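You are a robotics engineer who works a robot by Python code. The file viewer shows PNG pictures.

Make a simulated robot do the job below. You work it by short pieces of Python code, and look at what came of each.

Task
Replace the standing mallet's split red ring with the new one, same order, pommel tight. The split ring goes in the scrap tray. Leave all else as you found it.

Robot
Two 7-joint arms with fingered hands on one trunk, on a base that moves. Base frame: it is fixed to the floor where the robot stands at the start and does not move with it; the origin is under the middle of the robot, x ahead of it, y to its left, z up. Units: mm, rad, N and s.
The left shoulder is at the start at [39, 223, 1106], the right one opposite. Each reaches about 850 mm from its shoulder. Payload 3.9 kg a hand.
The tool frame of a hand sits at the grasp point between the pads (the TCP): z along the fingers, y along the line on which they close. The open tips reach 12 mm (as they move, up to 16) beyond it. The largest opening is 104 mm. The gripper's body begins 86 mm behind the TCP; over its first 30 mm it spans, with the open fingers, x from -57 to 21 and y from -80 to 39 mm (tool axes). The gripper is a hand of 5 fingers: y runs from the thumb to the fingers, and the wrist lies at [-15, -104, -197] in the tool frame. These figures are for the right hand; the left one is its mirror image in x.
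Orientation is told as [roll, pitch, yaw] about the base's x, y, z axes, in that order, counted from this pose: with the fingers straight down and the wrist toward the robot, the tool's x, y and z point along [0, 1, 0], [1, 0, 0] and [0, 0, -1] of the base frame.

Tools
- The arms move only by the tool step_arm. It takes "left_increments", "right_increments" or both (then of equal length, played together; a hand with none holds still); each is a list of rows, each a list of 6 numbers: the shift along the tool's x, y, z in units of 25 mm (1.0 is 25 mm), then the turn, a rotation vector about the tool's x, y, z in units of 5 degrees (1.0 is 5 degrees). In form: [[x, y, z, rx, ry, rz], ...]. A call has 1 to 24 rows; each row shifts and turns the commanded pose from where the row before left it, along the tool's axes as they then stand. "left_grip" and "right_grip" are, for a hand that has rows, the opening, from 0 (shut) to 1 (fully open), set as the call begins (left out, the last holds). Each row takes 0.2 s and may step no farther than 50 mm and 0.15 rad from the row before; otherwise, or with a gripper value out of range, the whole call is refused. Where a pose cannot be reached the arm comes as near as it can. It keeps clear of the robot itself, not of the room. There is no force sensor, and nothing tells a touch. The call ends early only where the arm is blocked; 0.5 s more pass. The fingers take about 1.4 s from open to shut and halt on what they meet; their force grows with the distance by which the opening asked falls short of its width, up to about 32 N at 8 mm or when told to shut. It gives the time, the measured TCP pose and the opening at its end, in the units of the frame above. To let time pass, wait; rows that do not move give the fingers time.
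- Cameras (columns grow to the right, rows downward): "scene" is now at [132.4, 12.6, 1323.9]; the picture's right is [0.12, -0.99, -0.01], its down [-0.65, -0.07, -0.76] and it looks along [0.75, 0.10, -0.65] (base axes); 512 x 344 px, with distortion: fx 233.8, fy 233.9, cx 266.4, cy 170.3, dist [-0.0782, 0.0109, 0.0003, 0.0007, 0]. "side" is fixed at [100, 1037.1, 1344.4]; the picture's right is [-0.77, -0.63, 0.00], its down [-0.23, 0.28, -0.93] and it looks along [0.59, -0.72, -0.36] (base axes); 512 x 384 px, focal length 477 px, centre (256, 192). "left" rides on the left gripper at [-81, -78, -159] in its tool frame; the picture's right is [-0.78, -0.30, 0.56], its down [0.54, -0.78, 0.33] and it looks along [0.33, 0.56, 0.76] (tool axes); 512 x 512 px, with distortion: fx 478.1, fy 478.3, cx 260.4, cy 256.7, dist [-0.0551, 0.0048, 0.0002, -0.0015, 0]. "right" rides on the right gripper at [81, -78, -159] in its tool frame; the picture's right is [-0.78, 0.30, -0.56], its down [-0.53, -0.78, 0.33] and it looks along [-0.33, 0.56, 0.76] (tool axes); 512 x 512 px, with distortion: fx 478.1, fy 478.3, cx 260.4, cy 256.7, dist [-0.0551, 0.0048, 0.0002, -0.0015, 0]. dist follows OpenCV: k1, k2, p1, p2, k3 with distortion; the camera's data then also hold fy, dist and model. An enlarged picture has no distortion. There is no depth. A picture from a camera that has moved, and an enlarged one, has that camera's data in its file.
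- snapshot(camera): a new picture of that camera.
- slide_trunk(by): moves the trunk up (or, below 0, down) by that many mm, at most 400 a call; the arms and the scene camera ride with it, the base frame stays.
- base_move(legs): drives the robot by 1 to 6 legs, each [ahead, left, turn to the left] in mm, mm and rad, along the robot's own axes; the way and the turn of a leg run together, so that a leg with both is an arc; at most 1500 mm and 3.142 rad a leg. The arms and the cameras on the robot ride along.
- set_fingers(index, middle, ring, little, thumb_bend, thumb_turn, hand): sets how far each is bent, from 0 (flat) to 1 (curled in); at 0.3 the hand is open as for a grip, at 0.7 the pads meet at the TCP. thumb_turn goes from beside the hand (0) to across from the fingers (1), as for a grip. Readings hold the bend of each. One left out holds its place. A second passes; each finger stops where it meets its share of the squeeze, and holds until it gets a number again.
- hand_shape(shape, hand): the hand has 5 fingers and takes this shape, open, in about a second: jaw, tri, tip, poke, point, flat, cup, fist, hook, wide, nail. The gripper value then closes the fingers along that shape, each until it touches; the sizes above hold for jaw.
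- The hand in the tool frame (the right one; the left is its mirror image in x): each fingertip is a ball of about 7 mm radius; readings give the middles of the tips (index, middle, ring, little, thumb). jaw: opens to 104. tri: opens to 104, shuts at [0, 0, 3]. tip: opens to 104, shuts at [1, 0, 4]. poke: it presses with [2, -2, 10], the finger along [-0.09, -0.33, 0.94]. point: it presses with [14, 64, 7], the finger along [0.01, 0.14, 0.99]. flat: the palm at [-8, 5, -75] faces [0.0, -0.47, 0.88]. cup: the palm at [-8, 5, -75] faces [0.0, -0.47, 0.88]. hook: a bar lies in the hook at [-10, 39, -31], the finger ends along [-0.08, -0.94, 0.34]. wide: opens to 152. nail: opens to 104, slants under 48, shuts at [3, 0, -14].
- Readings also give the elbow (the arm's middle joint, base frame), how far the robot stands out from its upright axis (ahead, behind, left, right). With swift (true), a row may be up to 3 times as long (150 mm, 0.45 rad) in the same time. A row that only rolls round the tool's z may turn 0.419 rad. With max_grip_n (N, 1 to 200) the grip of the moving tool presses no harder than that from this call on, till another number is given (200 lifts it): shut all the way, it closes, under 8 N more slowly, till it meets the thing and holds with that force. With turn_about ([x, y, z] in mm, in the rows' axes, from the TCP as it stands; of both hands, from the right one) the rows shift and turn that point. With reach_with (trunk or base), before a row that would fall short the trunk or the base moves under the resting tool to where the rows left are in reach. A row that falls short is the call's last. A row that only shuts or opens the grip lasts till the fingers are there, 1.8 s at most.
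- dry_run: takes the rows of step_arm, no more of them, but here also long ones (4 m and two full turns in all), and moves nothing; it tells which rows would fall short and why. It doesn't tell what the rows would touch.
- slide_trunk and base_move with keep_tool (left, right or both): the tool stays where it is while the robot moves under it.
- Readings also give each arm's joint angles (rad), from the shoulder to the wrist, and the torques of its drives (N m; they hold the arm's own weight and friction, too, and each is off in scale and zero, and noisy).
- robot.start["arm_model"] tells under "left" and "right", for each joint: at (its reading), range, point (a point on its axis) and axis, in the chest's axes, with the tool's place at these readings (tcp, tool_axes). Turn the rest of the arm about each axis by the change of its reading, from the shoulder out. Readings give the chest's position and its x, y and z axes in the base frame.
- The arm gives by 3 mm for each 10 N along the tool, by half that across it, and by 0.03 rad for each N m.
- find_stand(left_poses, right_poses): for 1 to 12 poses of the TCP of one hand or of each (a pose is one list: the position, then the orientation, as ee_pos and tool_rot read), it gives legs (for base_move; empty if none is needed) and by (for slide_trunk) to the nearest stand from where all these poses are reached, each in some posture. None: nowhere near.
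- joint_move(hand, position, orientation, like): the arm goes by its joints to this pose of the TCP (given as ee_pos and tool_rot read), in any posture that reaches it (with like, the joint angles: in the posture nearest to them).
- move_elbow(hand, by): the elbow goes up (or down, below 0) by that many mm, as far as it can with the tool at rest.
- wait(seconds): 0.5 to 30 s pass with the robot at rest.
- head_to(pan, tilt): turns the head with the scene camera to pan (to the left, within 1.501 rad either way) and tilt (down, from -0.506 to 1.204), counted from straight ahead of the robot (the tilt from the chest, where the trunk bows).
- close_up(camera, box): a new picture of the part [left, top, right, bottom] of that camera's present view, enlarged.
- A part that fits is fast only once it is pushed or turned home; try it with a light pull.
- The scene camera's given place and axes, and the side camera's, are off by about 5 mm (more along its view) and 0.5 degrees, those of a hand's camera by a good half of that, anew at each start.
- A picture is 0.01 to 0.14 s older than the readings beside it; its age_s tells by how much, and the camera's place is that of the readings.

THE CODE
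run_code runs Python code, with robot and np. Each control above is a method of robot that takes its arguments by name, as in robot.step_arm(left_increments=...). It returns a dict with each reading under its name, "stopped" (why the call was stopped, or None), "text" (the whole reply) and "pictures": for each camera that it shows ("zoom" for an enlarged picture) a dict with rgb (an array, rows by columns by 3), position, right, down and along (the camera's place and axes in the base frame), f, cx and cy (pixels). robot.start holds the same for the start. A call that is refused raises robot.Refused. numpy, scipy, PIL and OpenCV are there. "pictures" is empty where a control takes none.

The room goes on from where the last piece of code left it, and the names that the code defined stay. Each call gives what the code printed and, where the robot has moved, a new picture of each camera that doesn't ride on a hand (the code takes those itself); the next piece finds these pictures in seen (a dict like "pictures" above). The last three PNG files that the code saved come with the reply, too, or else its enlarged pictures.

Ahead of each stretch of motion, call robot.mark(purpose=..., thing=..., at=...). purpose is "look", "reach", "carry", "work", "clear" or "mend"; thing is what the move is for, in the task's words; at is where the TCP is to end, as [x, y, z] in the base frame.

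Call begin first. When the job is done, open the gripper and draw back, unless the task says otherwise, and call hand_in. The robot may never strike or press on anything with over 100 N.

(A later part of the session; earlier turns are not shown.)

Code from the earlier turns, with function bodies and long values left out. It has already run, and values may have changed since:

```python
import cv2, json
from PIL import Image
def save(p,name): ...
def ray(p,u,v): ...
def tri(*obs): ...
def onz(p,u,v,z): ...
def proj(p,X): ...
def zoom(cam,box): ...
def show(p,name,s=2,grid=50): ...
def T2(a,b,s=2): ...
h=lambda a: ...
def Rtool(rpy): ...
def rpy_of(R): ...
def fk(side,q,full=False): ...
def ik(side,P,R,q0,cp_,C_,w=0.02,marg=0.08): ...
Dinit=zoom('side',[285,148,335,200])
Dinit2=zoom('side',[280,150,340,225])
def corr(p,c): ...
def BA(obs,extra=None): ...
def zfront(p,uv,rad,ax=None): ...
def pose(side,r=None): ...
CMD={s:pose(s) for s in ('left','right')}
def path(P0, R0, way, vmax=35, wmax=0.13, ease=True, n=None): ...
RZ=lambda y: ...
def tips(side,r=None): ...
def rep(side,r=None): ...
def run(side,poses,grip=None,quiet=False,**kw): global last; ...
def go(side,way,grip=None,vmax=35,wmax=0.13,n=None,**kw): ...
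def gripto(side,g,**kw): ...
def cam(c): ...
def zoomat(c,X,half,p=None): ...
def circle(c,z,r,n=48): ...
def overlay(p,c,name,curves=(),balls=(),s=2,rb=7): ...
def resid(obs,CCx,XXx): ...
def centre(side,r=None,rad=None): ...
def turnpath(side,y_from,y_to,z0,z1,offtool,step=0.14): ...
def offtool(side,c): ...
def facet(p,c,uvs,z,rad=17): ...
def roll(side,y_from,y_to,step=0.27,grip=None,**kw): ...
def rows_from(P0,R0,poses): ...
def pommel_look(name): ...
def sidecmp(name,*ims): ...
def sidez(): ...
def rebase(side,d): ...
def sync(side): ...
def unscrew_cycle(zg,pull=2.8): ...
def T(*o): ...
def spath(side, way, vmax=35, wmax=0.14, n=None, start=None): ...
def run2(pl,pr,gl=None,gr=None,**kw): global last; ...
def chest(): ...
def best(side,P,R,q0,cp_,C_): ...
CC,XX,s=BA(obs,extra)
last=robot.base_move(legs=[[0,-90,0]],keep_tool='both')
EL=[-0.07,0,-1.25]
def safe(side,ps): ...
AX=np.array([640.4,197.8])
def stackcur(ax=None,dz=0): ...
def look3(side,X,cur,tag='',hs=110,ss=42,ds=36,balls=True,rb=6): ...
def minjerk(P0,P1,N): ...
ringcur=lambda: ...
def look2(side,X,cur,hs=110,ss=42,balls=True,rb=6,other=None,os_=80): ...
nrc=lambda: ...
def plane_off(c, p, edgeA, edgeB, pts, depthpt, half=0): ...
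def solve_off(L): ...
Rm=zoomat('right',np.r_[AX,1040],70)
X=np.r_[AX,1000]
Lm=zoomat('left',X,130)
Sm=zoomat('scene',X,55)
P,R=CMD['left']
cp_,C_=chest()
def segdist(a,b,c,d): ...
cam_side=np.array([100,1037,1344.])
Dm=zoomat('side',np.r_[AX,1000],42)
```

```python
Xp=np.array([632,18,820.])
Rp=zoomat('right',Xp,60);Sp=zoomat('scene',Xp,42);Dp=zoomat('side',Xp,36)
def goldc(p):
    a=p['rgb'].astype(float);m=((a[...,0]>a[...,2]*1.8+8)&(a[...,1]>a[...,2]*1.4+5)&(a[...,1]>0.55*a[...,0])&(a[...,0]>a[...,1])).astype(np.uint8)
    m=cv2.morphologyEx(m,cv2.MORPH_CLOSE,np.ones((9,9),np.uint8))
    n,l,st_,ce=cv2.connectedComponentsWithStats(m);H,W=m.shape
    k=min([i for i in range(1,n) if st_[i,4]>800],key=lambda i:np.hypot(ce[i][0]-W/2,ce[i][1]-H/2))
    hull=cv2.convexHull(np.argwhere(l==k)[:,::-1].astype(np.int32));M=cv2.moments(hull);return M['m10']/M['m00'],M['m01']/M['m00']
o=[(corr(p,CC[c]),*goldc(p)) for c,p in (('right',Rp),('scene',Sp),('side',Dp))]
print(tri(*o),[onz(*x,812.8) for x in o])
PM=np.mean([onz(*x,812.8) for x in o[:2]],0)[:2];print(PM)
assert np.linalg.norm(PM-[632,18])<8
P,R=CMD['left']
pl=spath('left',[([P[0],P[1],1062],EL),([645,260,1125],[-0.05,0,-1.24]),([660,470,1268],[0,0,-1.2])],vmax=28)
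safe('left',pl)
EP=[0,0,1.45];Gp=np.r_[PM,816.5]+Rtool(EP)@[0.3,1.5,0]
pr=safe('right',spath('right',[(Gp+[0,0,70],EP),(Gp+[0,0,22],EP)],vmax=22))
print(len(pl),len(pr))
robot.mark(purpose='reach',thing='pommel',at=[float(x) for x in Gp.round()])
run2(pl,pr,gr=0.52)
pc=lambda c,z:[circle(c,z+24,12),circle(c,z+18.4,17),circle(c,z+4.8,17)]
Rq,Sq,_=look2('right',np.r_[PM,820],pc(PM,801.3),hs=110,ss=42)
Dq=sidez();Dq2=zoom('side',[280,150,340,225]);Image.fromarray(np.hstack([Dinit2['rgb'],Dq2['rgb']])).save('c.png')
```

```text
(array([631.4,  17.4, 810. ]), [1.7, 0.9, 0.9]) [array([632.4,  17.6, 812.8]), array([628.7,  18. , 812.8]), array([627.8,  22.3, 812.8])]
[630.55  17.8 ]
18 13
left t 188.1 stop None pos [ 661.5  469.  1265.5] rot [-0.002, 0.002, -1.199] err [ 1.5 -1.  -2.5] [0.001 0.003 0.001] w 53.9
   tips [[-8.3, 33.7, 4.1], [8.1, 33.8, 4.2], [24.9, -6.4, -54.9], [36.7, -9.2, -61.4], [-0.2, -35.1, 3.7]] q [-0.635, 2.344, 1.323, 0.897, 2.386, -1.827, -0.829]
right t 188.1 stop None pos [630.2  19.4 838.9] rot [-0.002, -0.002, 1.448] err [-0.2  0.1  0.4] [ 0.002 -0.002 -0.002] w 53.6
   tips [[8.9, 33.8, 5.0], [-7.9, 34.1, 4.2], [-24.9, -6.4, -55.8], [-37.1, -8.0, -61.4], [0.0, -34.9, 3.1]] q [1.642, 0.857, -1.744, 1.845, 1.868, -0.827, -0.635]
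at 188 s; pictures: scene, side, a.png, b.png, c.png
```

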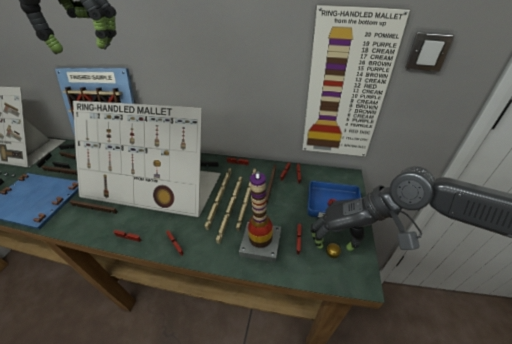

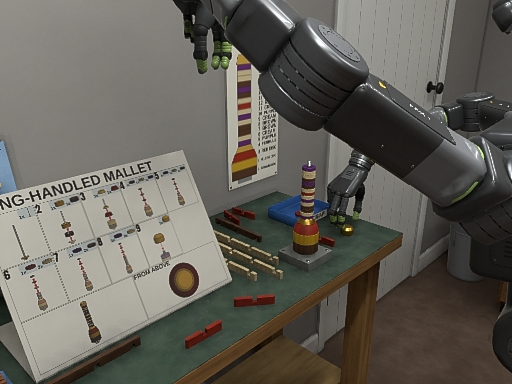

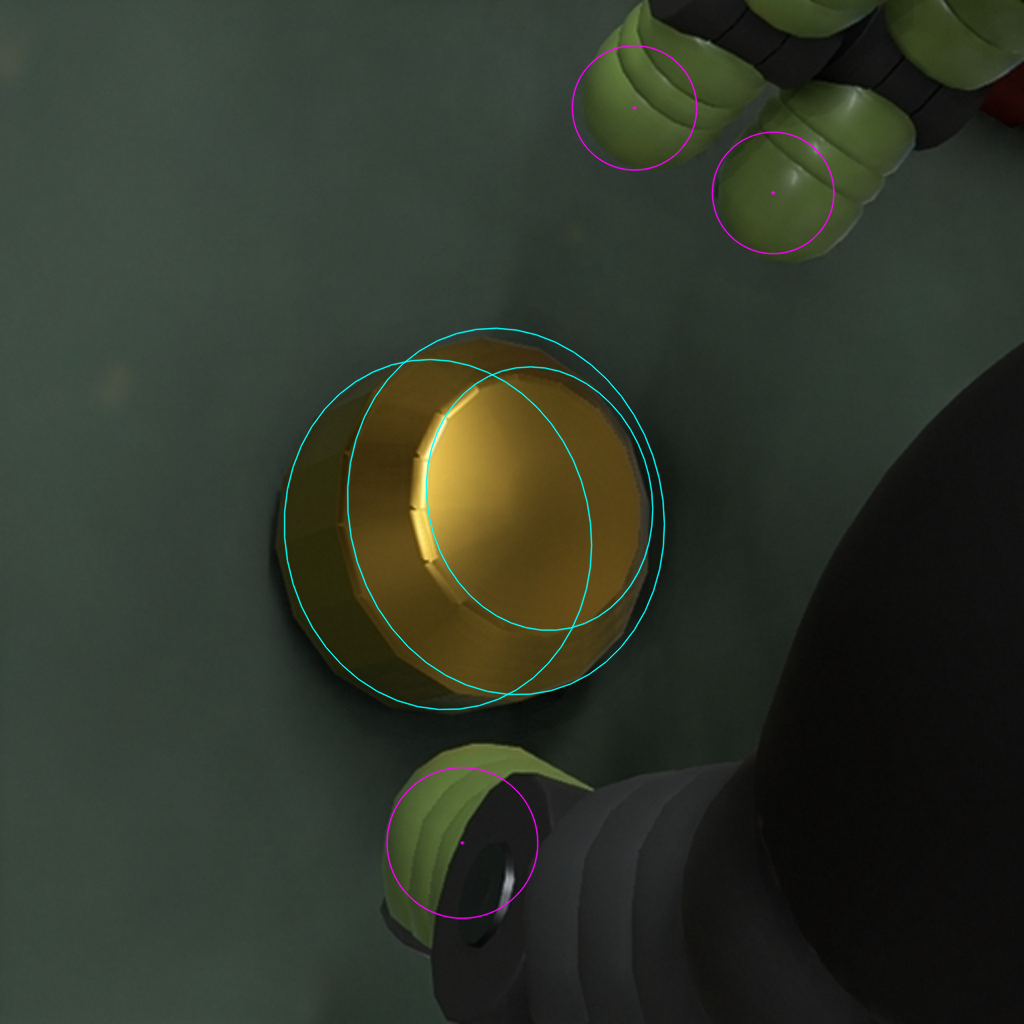

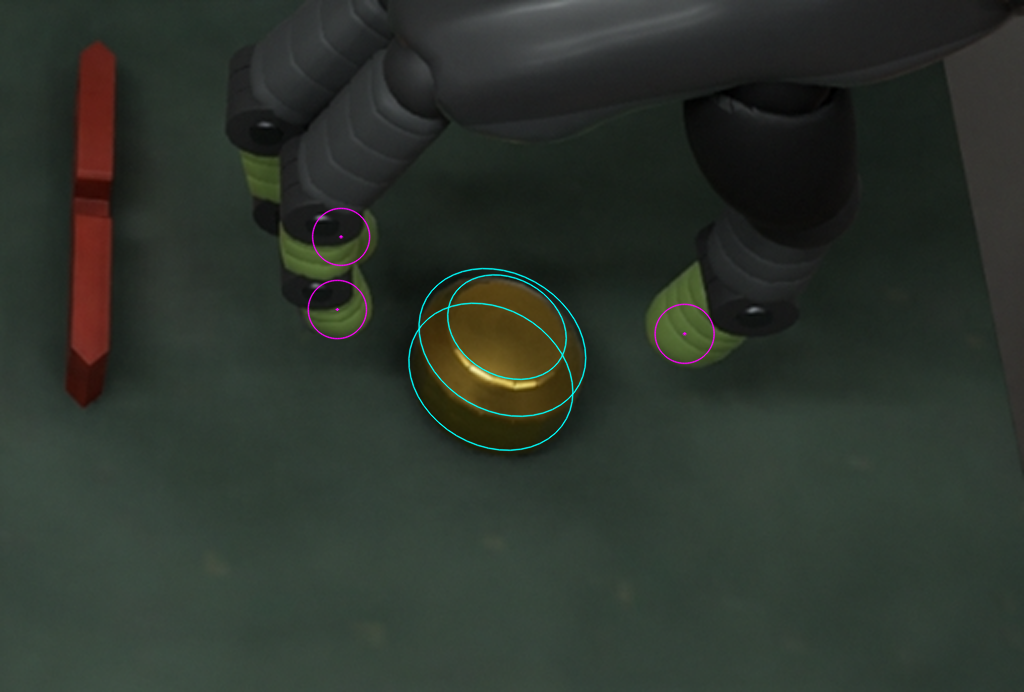

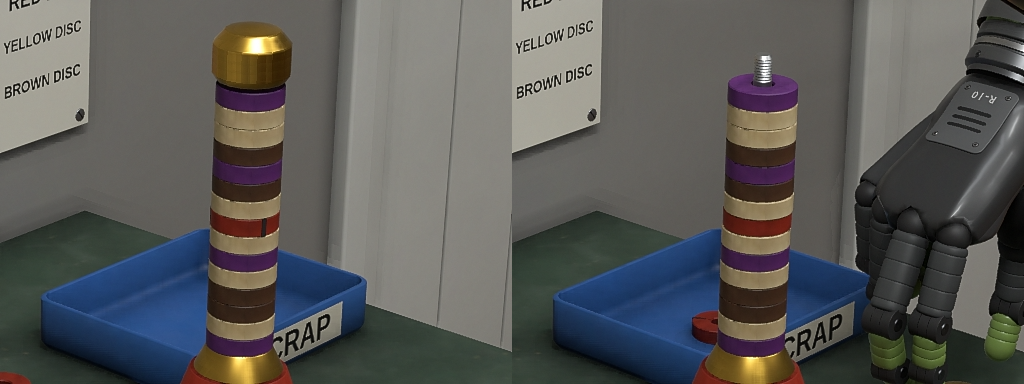

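```python
Gp2=Gp+[-0.7,-0.5,-0.4]
run('right',[(Gp2+[0,0,dz],Rtool(EP)) for dz in (18,11,5,1.5,0)],grip=0.42,quiet=True)
gripto('right',0,max_grip_n=8);print(centre('right'));zg0=pose('right')[0][2]
c0=offtool('right',centre('right')[0]);print(c0)
robot.mark(purpose='carry',thing='pommel (onto the rod)',at=[640,198,1050])
Y1=2.4;Gq=np.r_[AX,1042.5+8+(zg0-801.3)]+RZ(Y1)@[0.3,1.5,0];print(Gq)
ps=safe('right',spath('right',[(Gp2+[0,0,40],EP),([633,50,1010],1.75),([638,150,1082],2.2),(Gq+[0,-3,6],Y1),(Gq,Y1)],vmax=30))
run('right',ps+[ps[-1]]*2)
X=np.r_[AX,1050]
Rm=zoomat('right',X,100);Sm=zoomat('scene',X,40);Dm=zoomat('side',X,32)
show(Sm,'a.png');show(Dm,'b.png');show(Rm,'c.png')
```

```text
right t 191.6 stop None pos [630.8  18.8 815. ] rot [-0.002, -0.002, 1.448] err [ 1.1 -0.  -1.1] [ 0.002 -0.002 -0.002] w 24.8
   tips [[9.1, 17.7, 5.2], [-9.6, 19.1, 4.1], [-24.1, -6.8, -61.7], [-36.3, -8.0, -65.9], [-0.3, -23.2, 3.2]] q [1.618, 0.848, -1.785, 1.829, 1.857, -0.775, -0.661]
(array([632.36,  17.26]), np.float64(21.91), array([809.8, 811. , 811.8]))
[1.737 1.337]
[ 639.091  198.592 1064.2  ]
right t 195.5 stop None pos [ 636.3  201.  1064.4] rot [0.0, 0.004, 2.4] err [-2.8  2.4  0.2] [-0.003 -0.003  0.   ] w 25.0
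   tips [[8.5, 18.2, 5.1], [-7.6, 19.7, 4.5], [-25.1, -4.1, -65.7], [-36.9, -5.3, -70.1], [-1.3, -23.1, 3.6]] q [1.906, 0.068, -1.436, 1.021, 2.334, -1.679, -1.304]
at 195 s; pictures: scene, side, a.png, b.png, c.png
```

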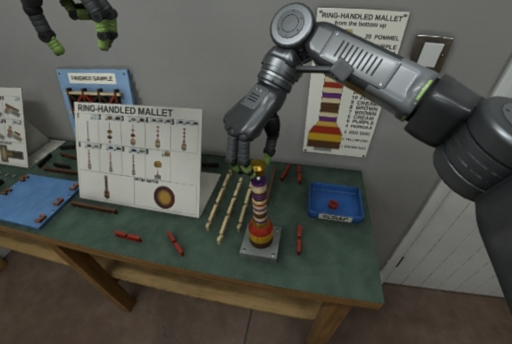

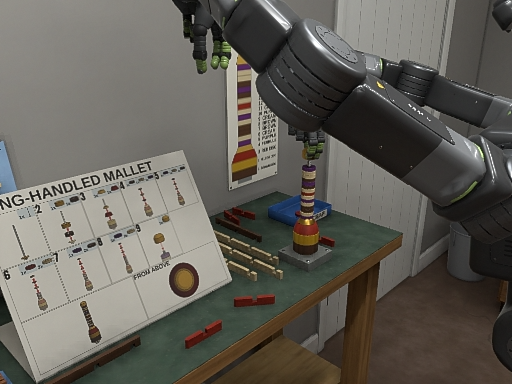

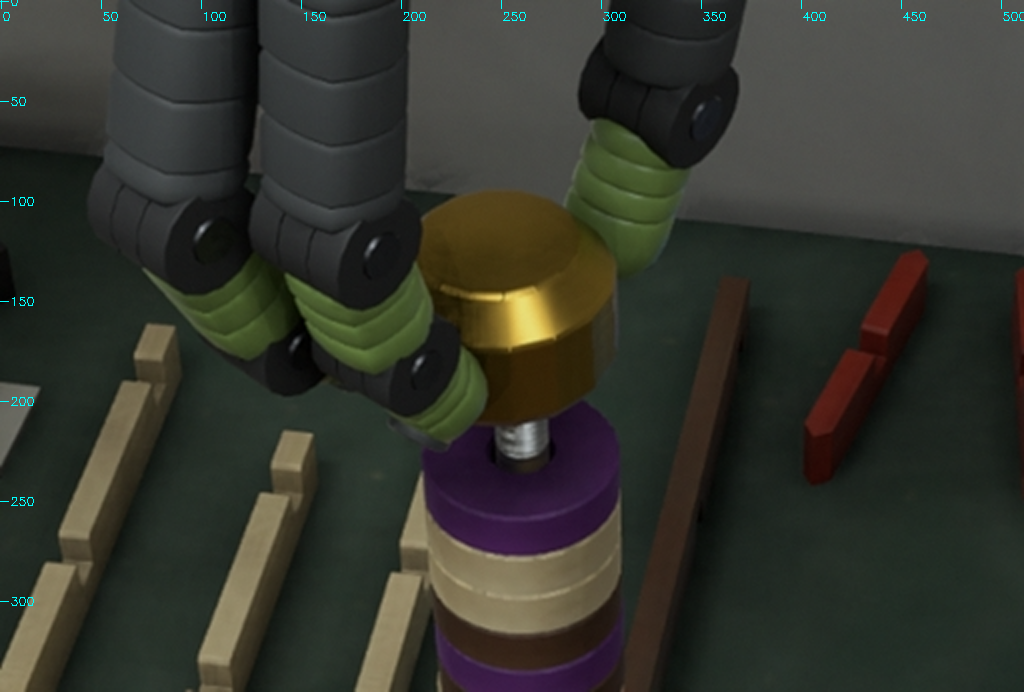

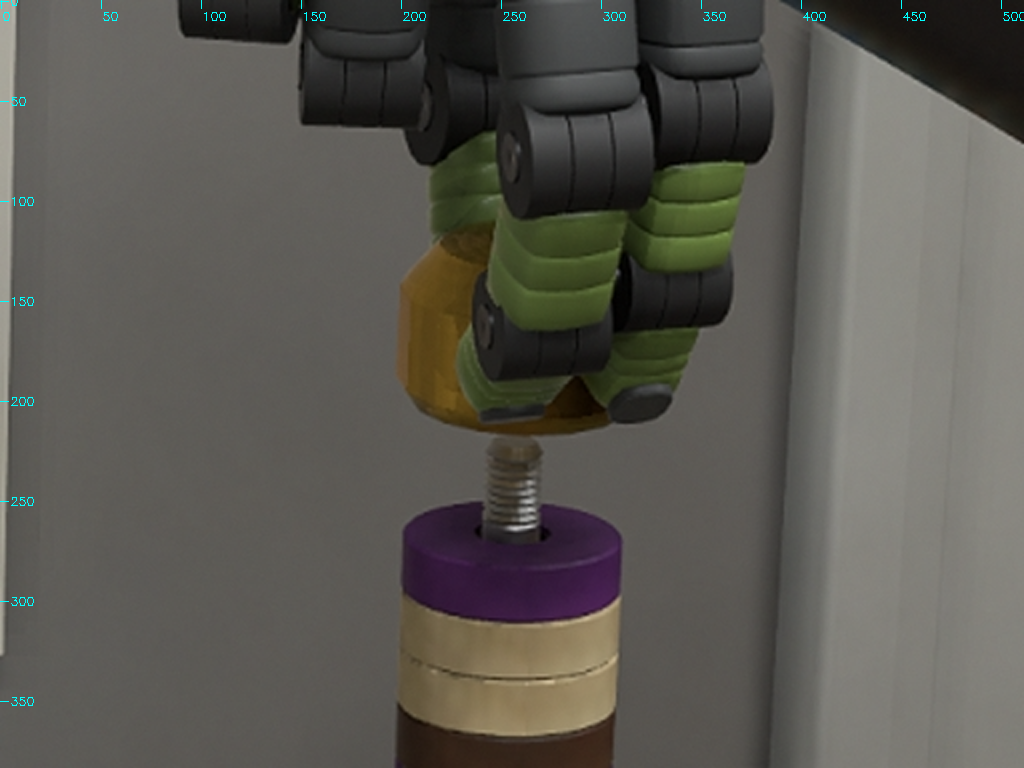

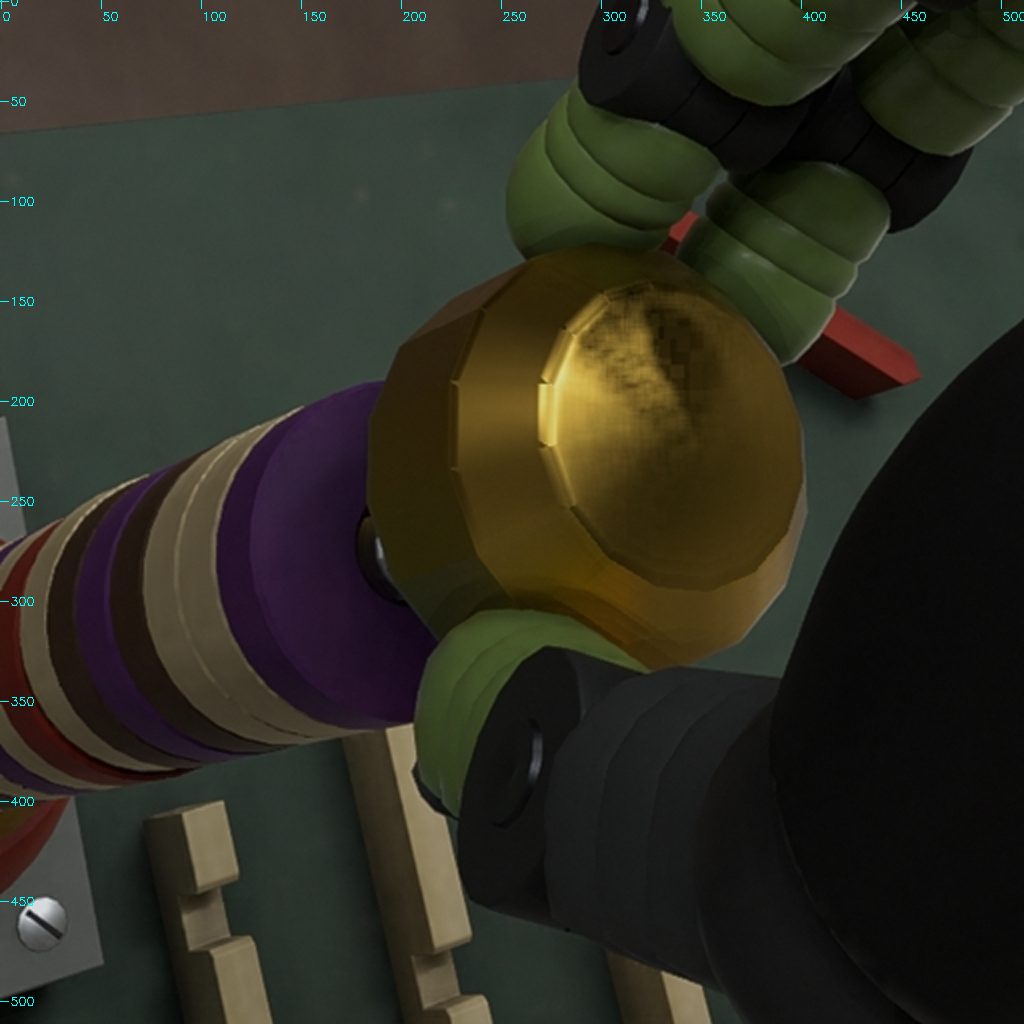

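```python
eD=([(487.5,480),(479.5,700)],[(541,480),(532.5,700)]);eS=([(495,440),(505,660)],[(550,440),(558.5,660)])
eR=([(330,395),(5,545)],[(400,727),(75,793)])
Xb=np.r_[AX,1060]
db=solve_off([plane_off('side',Dm,*eD,(399,335),Xb,16.85),plane_off('scene',Sm,*eS,(618.5,310),Xb,16.85),plane_off('scene',Sm,*eS,(503,243),Xb),plane_off('right',Rm,*eR,(672,437),np.r_[AX,1074])])
print(T(('right',Rm,(672,437)),('scene',Sm,(503,243))))
```

```text
[([0.84, 0.542, -0.006], np.float64(-0.61)), ([-0.16, 0.987, 0.0], np.float64(2.24)), ([-0.16, 0.987, 0.0], np.float64(1.62)), ([-1.0, -0.005, -0.003], np.float64(1.55))] -> [-1.66  1.65] res [ 0.11 -0.34  0.28  0.1 ]
(array([ 638.7,  199.6, 1071. ]), [0.6, 0.6])
at 195 s; pictures: none, as the robot has not moved
```

```python
P,R=CMD['right'];P=P+[1.8,-1.9,0]
run('right',[(P-[0,0,dz],R) for dz in (0.5,2.5,5,7,9,11,13,15,16.5,17,17)]);print(last['right_joint torques'],centre('right'))
X=np.r_[AX,1035]
Rm=zoomat('right',X,100);Sm=zoomat('scene',X,40);Dm=sidez()
show(Sm,'a.png');sidecmp('b.png',Dinit,Dq,Dm)
```

```text
right t 197.8 stop None pos [ 639.8  198.3 1050. ] rot [-0.003, -0.001, 2.4] err [-1.1  1.6  2.8] [ 0.003 -0.001 -0.   ] w 25.0
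   tips [[8.5, 18.2, 5.1], [-7.6, 19.7, 4.5], [-25.1, -4.1, -65.7], [-36.9, -5.3, -70.1], [0.1, -22.7, 3.0]] q [1.876, 0.075, -1.436, 1.028, 2.314, -1.669, -1.319]
[16.81, -0.24, 3.03, -3.18, -0.27, 0.14, -0.12] (array([641.56, 198.63]), np.float64(21.68), array([1044.9, 1045.5, 1047. ]))
at 198 s; pictures: scene, side, a.png, b.png
```

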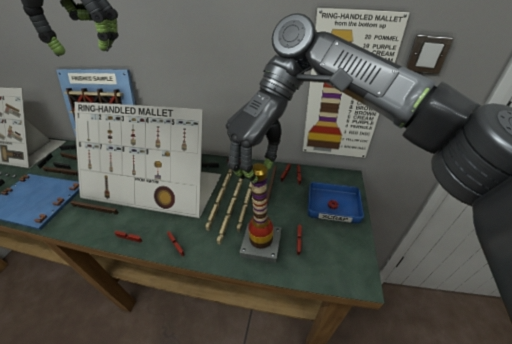

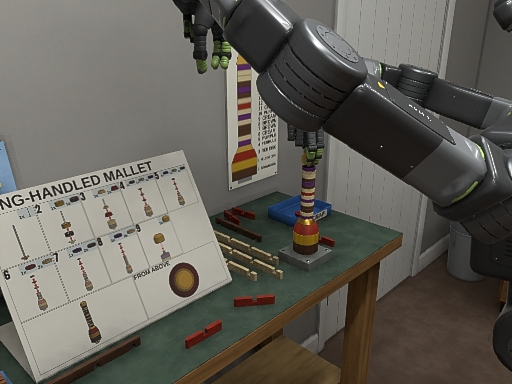

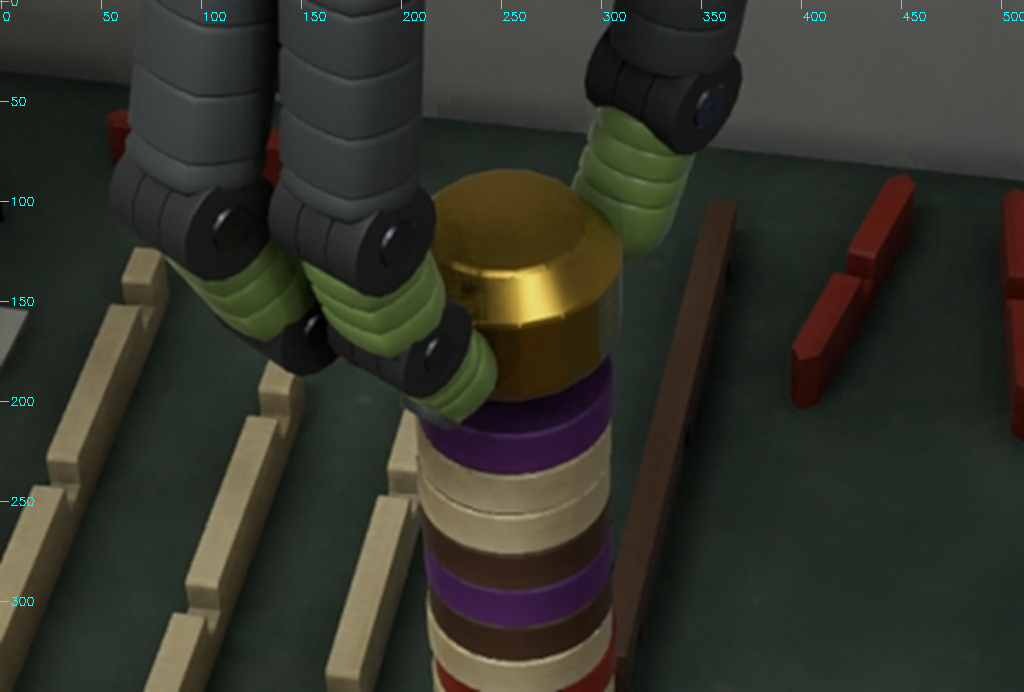

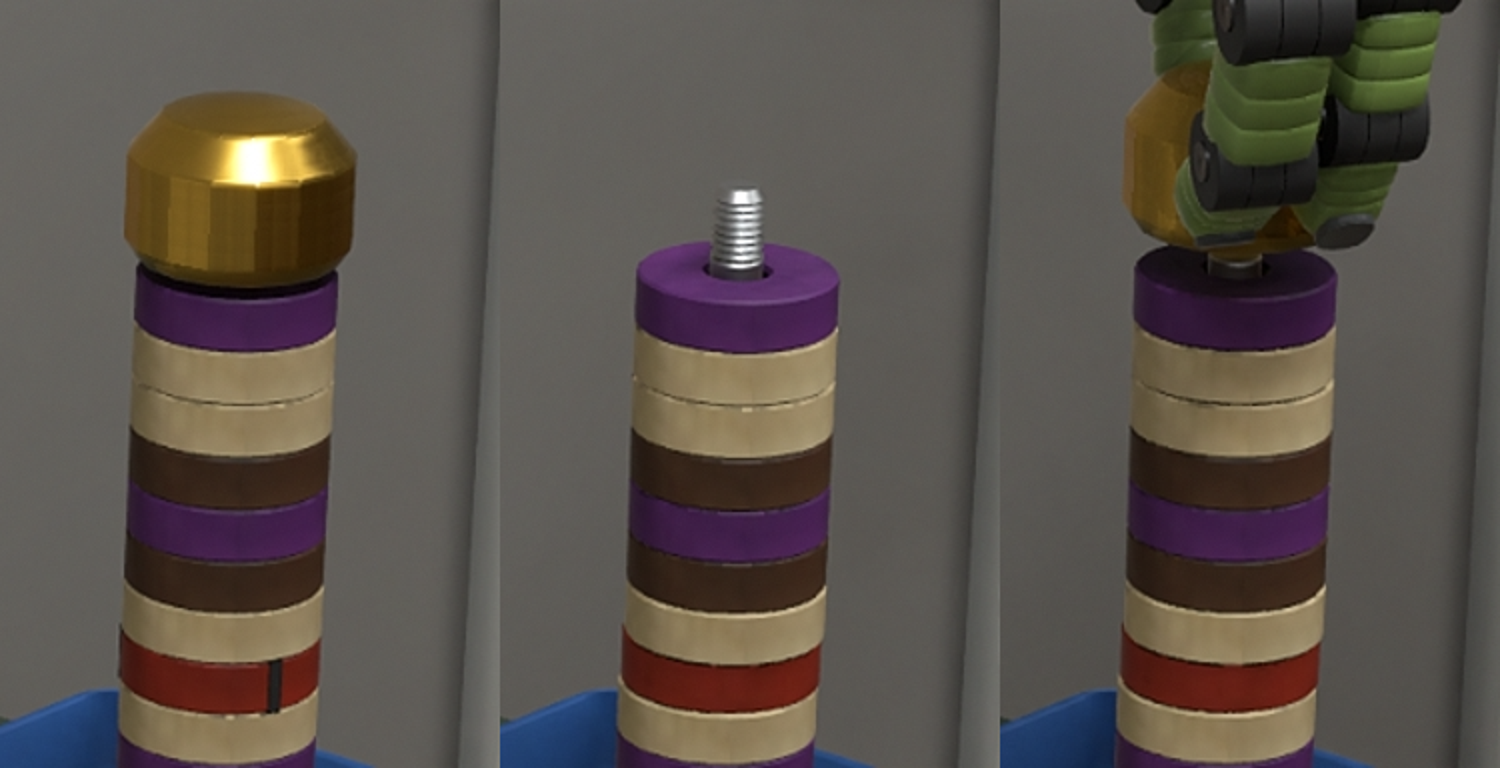

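```python
robot.mark(purpose='work',thing='pommel (screw on)',at=[640,198,1045])
rebase('right',[-1.1,1.6,0])
AX=np.array([640.6,198.0]);OT=np.array([0.3,1.0]);Y0=-0.85
ps=safe('right',turnpath('right',Y1,Y0,1047.5,1047.0,OT,0.148))
run('right',ps);print(last['right_joint torques'],centre('right'))
D1s=sidez();sidecmp('b.png',Dinit,Dm,D1s)
Sm=zoomat('scene',np.r_[AX,1035],40);show(Sm,'a.png')
```

```text
right t 203.1 stop None pos [ 642.8  193.5 1049.5] rot [0.003, 0.001, -0.849] err [ 1.3 -3.9  2.5] [ 0.003 -0.002  0.001] w 26.9
   tips [[8.9, 17.8, 3.6], [-9.6, 17.9, 4.3], [-25.1, -4.1, -65.7], [-36.9, -5.3, -70.1], [-1.0, -23.8, 2.6]] q [2.269, -0.112, -1.784, 1.414, 1.7, -1.829, 2.227]
[14.2, 2.57, 2.94, -5.04, -0.16, -0.42, -0.08] (array([641.17, 194.67]), np.float64(21.85), array([1045.9, 1045.2, 1046.9]))
at 203 s; pictures: scene, side, b.png, a.png
```

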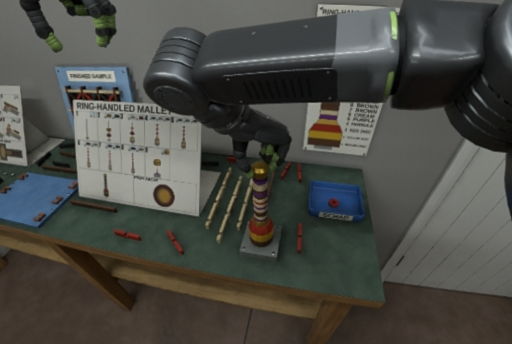

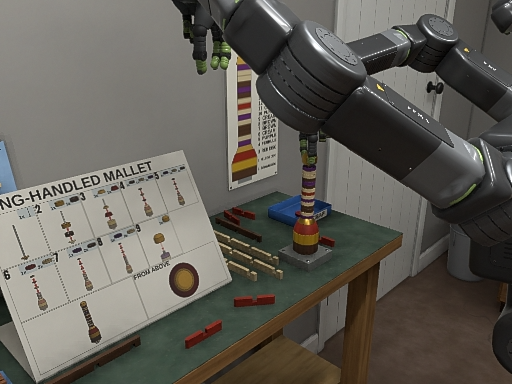

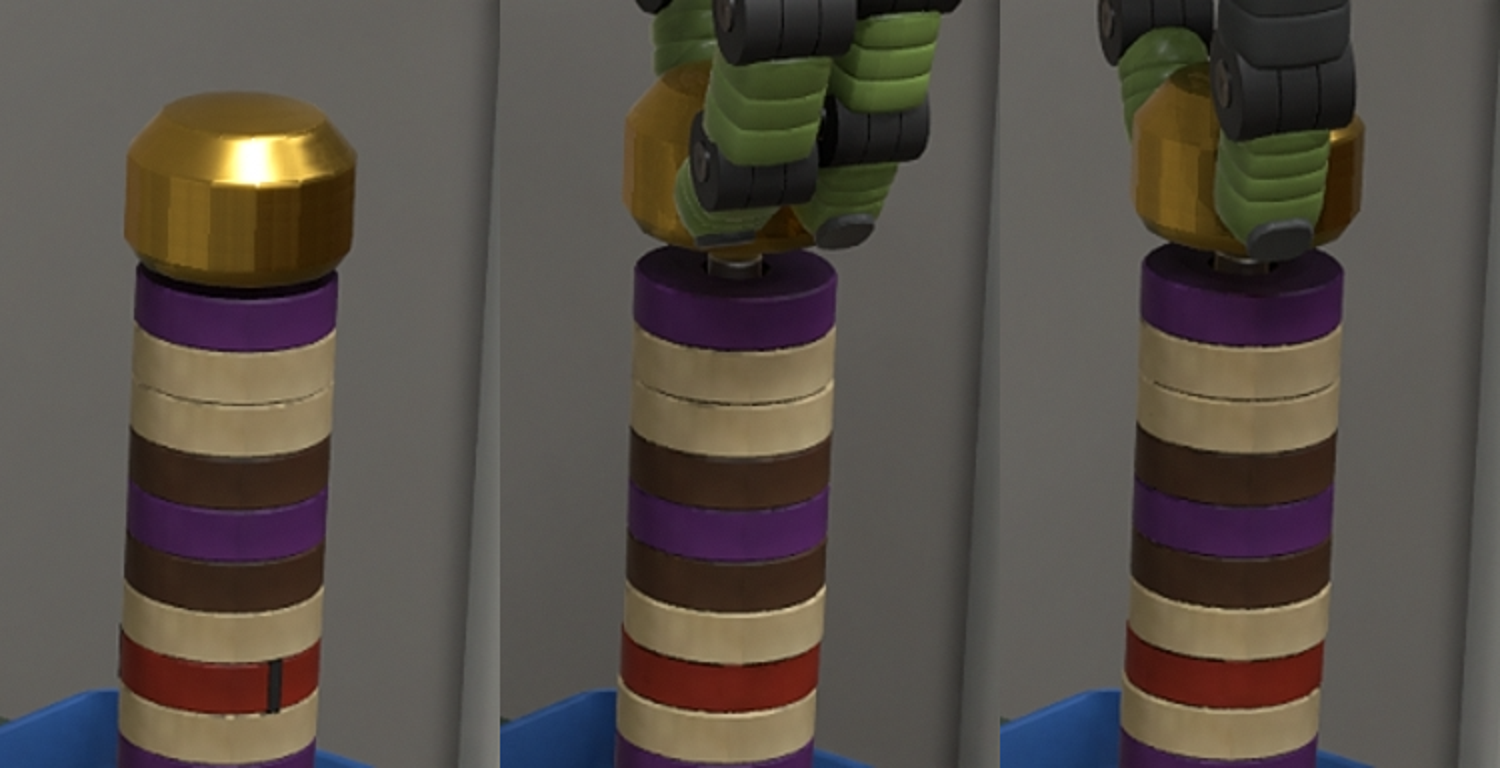

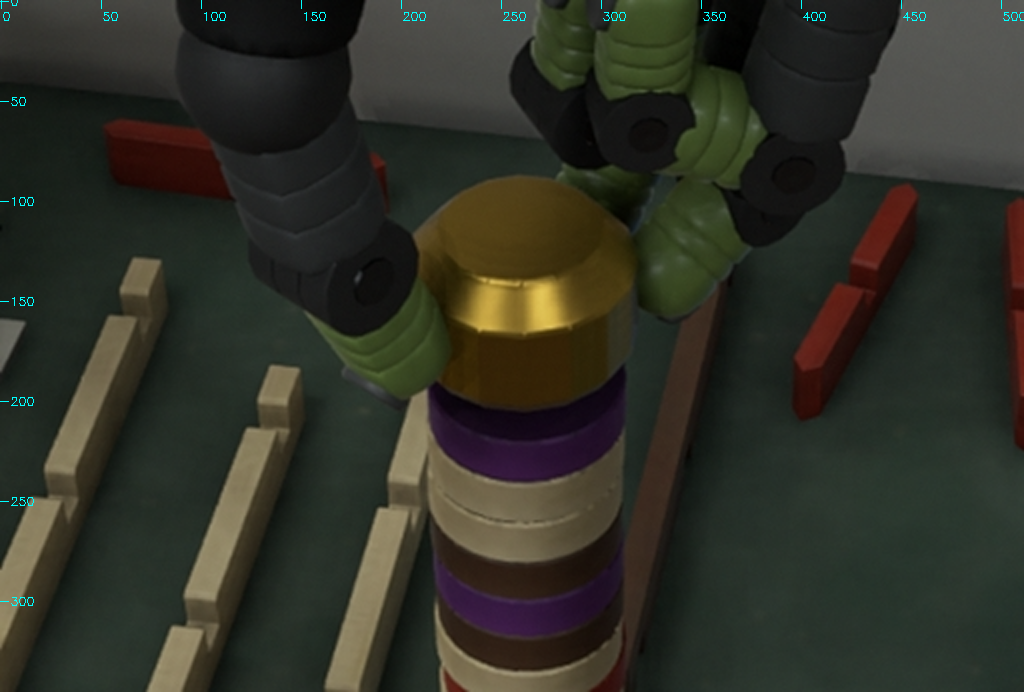

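```python
BI=np.array([-0.8,3.0,0])
def bias(y): return BI*np.clip((Y1-y)/(Y1-Y0),0,1)
def screw_cycle(zg,yend=None,force=8,step=0.148,drop=1.6,y_from=None):
    yend=Y0 if yend is None else yend
    y=rpy_of(CMD['right'][1])[2]
    run('right',[(np.r_[AX,zg]+0.6*bias(y),RZ(y))]*3,grip=0.46,quiet=True)
    Dfree=sidez()
    N=int(np.ceil((Y1-y)/0.26))+1;w=np.ones(N);w[0]=w[-1]=0.5;s=np.cumsum(w)/w.sum()
    Pg=np.r_[AX,zg]+RZ(Y1)@np.r_[OT,0]
    ps=[(np.r_[AX,zg]+0.6*bias(y),RZ(y+f*(Y1-y))) for f in s]
    run('right',ps+[(Pg,RZ(Y1))],quiet=True)
    gripto('right',0,max_grip_n=force);print(centre('right'))
    ps=turnpath('right',Y1,yend,zg,zg-drop,OT,step)
    ps=[(p+bias(rpy_of(r_)[2]),r_) for p,r_ in ps]
    run('right',ps);print(centre('right'),last['right_joint torques'])
    return Dfree,sidez()
Da,Db=screw_cycle(1048.0)
Dc_,Dd_=screw_cycle(1047.3)
sidecmp('b.png',Dinit,Da,Dc_,Dd_)
```

```text
right t 209.9 stop None pos [ 639.5  194.6 1048.8] rot [-0.002, -0.004, 2.397] err [-0.2 -3.9  0.8] [ 0.004  0.002 -0.003] w 26.1
   tips [[8.9, 18.7, 3.6], [-9.2, 20.9, 4.2], [-24.4, -7.5, -59.9], [-35.7, -6.9, -66.2], [0.8, -21.7, 1.9]] q [1.789, 0.066, -1.262, 1.038, 2.162, -1.745, -1.255]
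(array([641.24, 196.49]), np.float64(21.95), array([1045.3, 1044.7, 1046.8]))
right t 215.2 stop None pos [ 640.8  198.5 1047. ] rot [0.0, -0.006, -0.858] err [ 0.1 -1.9  0.6] [-0.005 -0.004 -0.008] w 26.0
   tips [[9.4, 17.6, 3.3], [-8.9, 20.3, 4.3], [-25.5, -4.0, -65.0], [-36.6, -5.7, -69.7], [0.5, -21.9, 3.1]] q [2.203, -0.117, -1.723, 1.407, 1.63, -1.894, 2.246]
(array([638.54, 197.11]), np.float64(21.68), array([1043.8, 1042.8, 1043.8])) [14.36, 2.14, 3.55, -4.96, -0.32, -0.23, -0.07]
right t 221.6 stop None pos [ 640.9  196.3 1047.9] rot [0.002, -0.002, 2.397] err [ 1.2 -2.2  0.6] [-0.     0.003 -0.003] w 25.1
   tips [[9.4, 17.7, 4.3], [-8.9, 19.5, 3.9], [-24.7, -6.9, -59.5], [-35.8, -8.0, -65.5], [0.4, -22.1, 3.8]] q [1.784, 0.065, -1.25, 1.045, 2.154, -1.747, -1.243]
(array([642.53, 197.03]), np.float64(21.48), array([1043.7, 1044. , 1044.1]))
right t 226.8 stop None pos [ 640.2  197.5 1046. ] rot [-0.003, -0.004, -0.856] err [-0.5 -2.9  0.3] [-0.005 -0.    -0.006] w 25.6
   tips [[8.3, 16.6, 3.1], [-8.9, 19.5, 3.9], [-25.4, -3.9, -65.7], [-36.3, -4.8, -70.8], [-0.8, -21.9, 3.1]] q [2.173, -0.113, -1.693, 1.408, 1.6, -1.922, 2.248]
(array([636.94, 195.89]), np.float64(21.14), array([1042.9, 1042.2, 1042.8])) [14.53, 2.08, 3.6, -4.69, -0.15, -0.36, 0.01]
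at 227 s; pictures: scene, side, b.png
```

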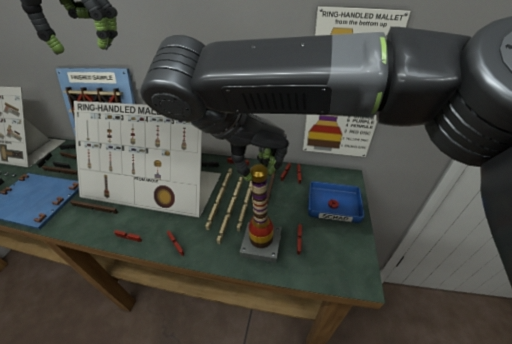

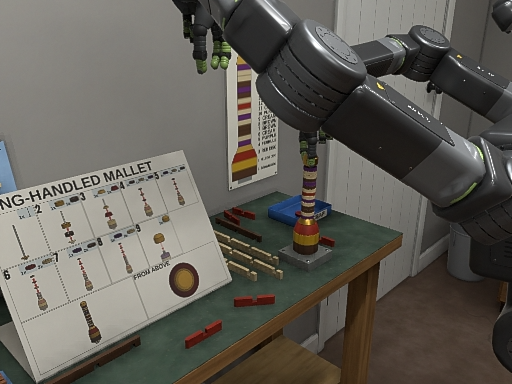

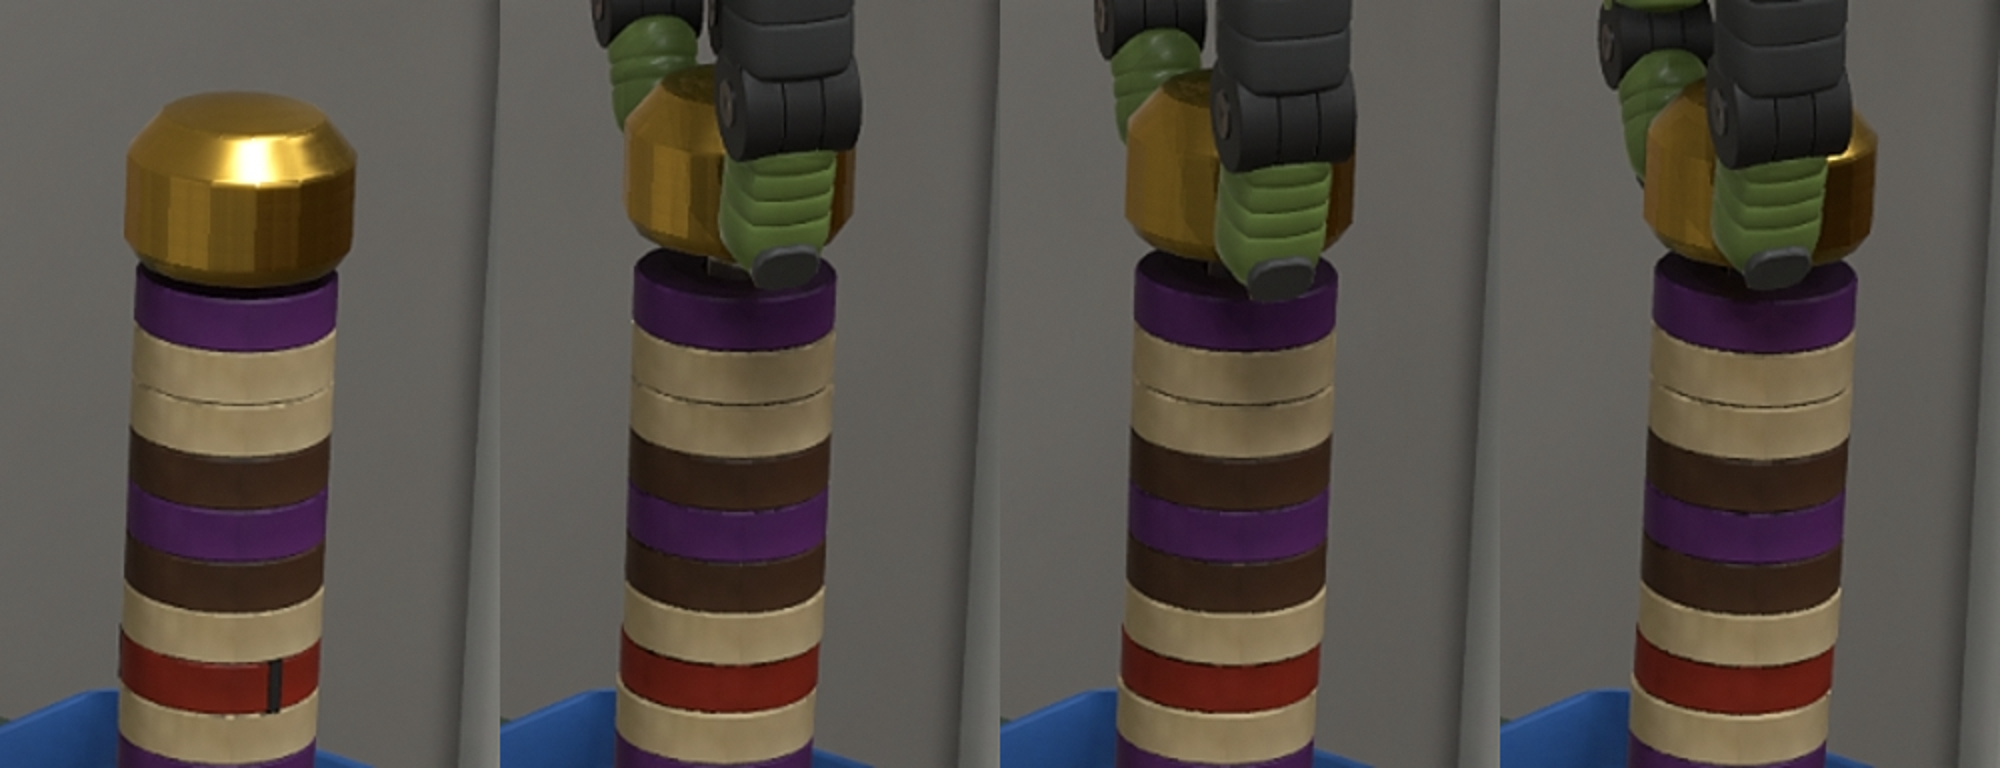

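```python
rebase('right',[0.2,-2.3,0.4]);BI=np.array([1.2,0.5,0]);Y0=-0.7
Ds=[]
for zg in (1046.7,1046.1,1045.5):
    Da,Db=screw_cycle(zg);Ds.append(Da)
    assert last['stopped'] is None
sidecmp('b.png',Dinit,Ds[1],Ds[2],Db)
```

```text
right t 233.7 stop None pos [ 638.9  199.5 1045.2] rot [0.001, -0.004, 2.394] err [-0.8  1.  -1.5] [ 0.002  0.004 -0.006] w 27.7
   tips [[8.7, 18.1, 3.7], [-8.2, 18.3, 4.1], [-25.4, -6.4, -57.2], [-36.9, -7.9, -63.3], [-0.3, -24.0, 2.7]] q [1.765, 0.054, -1.229, 1.04, 2.126, -1.752, -1.237]
(array([640.39, 198.1 ]), np.float64(21.95), array([1041.6, 1041.2, 1042.4]))
right t 238.8 stop None pos [ 642.2  197.1 1045.2] rot [-0.002, -0.001, -0.706] err [-0.6 -1.   0.1] [-0.002  0.001 -0.006] w 24.6
   tips [[7.1, 16.7, 4.9], [-9.2, 18.0, 4.7], [-25.2, -3.4, -66.1], [-36.6, -5.6, -70.3], [0.0, -22.8, 3.2]] q [2.185, -0.072, -1.703, 1.482, 1.567, -1.838, 2.145]
(array([639.04, 196.38]), np.float64(21.01), array([1040.3, 1040.5, 1042. ])) [14.52, 1.49, 3.88, -4.91, -0.44, -0.04, 0.09]
right t 244.8 stop None pos [ 639.   200.2 1043.8] rot [0.002, -0.002, 2.392] err [-0.7  1.7 -2.3] [-0.     0.003 -0.008] w 24.0
   tips [[9.4, 18.1, 3.7], [-9.3, 17.8, 4.2], [-25.1, -7.2, -57.0], [-35.7, -7.9, -64.5], [-0.5, -22.7, 2.3]] q [1.766, 0.058, -1.241, 1.045, 2.133, -1.744, -1.239]
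(array([639.7 , 199.05]), np.float64(21.41), array([1040.2, 1039.6, 1041.5]))
right t 249.8 stop None pos [ 642.9  199.  1043.6] rot [-0.001, 0.0, -0.707] err [ 0.1  0.9 -0.9] [-0.001  0.001 -0.007] w 24.0
   tips [[9.2, 16.9, 3.9], [-9.3, 17.8, 4.2], [-25.4, -4.0, -66.0], [-37.7, -5.8, -71.0], [-0.5, -22.7, 2.3]] q [2.164, -0.07, -1.679, 1.477, 1.543, -1.859, 2.142]
(array([641.05, 199.3 ]), np.float64(21.11), array([1039.7, 1039.4, 1041.3])) [15.86, 1.8, 4.02, -5.29, -0.57, -0.2, 0.09]
right t 255.5 stop None pos [ 639.9  198.3 1043.6] rot [-0.004, -0.001, 2.388] err [ 0.2 -0.2 -1.9] [ 0.004 -0.002 -0.012] w 24.5
   tips [[8.5, 18.1, 3.3], [-9.3, 19.3, 3.4], [-25.4, -6.9, -58.1], [-35.7, -8.2, -64.7], [0.8, -23.1, 2.8]] q [1.773, 0.061, -1.234, 1.051, 2.129, -1.744, -1.234]
(array([642.05, 198.69]), np.float64(21.94), array([1040.3, 1040.3, 1040.8]))
right t 260.5 stop None pos [ 642.9  198.4 1043.2] rot [-0.002, -0.008, -0.714] err [ 0.1  0.3 -0.7] [-0.007 -0.005 -0.014] w 25.0
   tips [[9.2, 16.5, 3.8], [-8.9, 17.7, 3.6], [-24.6, -3.8, -65.5], [-36.9, -4.8, -70.3], [1.0, -22.3, 2.9]] q [2.18, -0.077, -1.7, 1.473, 1.56, -1.847, 2.149]
(array([641. , 198.6]), np.float64(20.82), array([1039.5, 1039.8, 1040.1])) [14.22, 1.43, 3.3, -4.72, -0.2, 0.11, 0.07]
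at 261 s; pictures: scene, side, b.png
```

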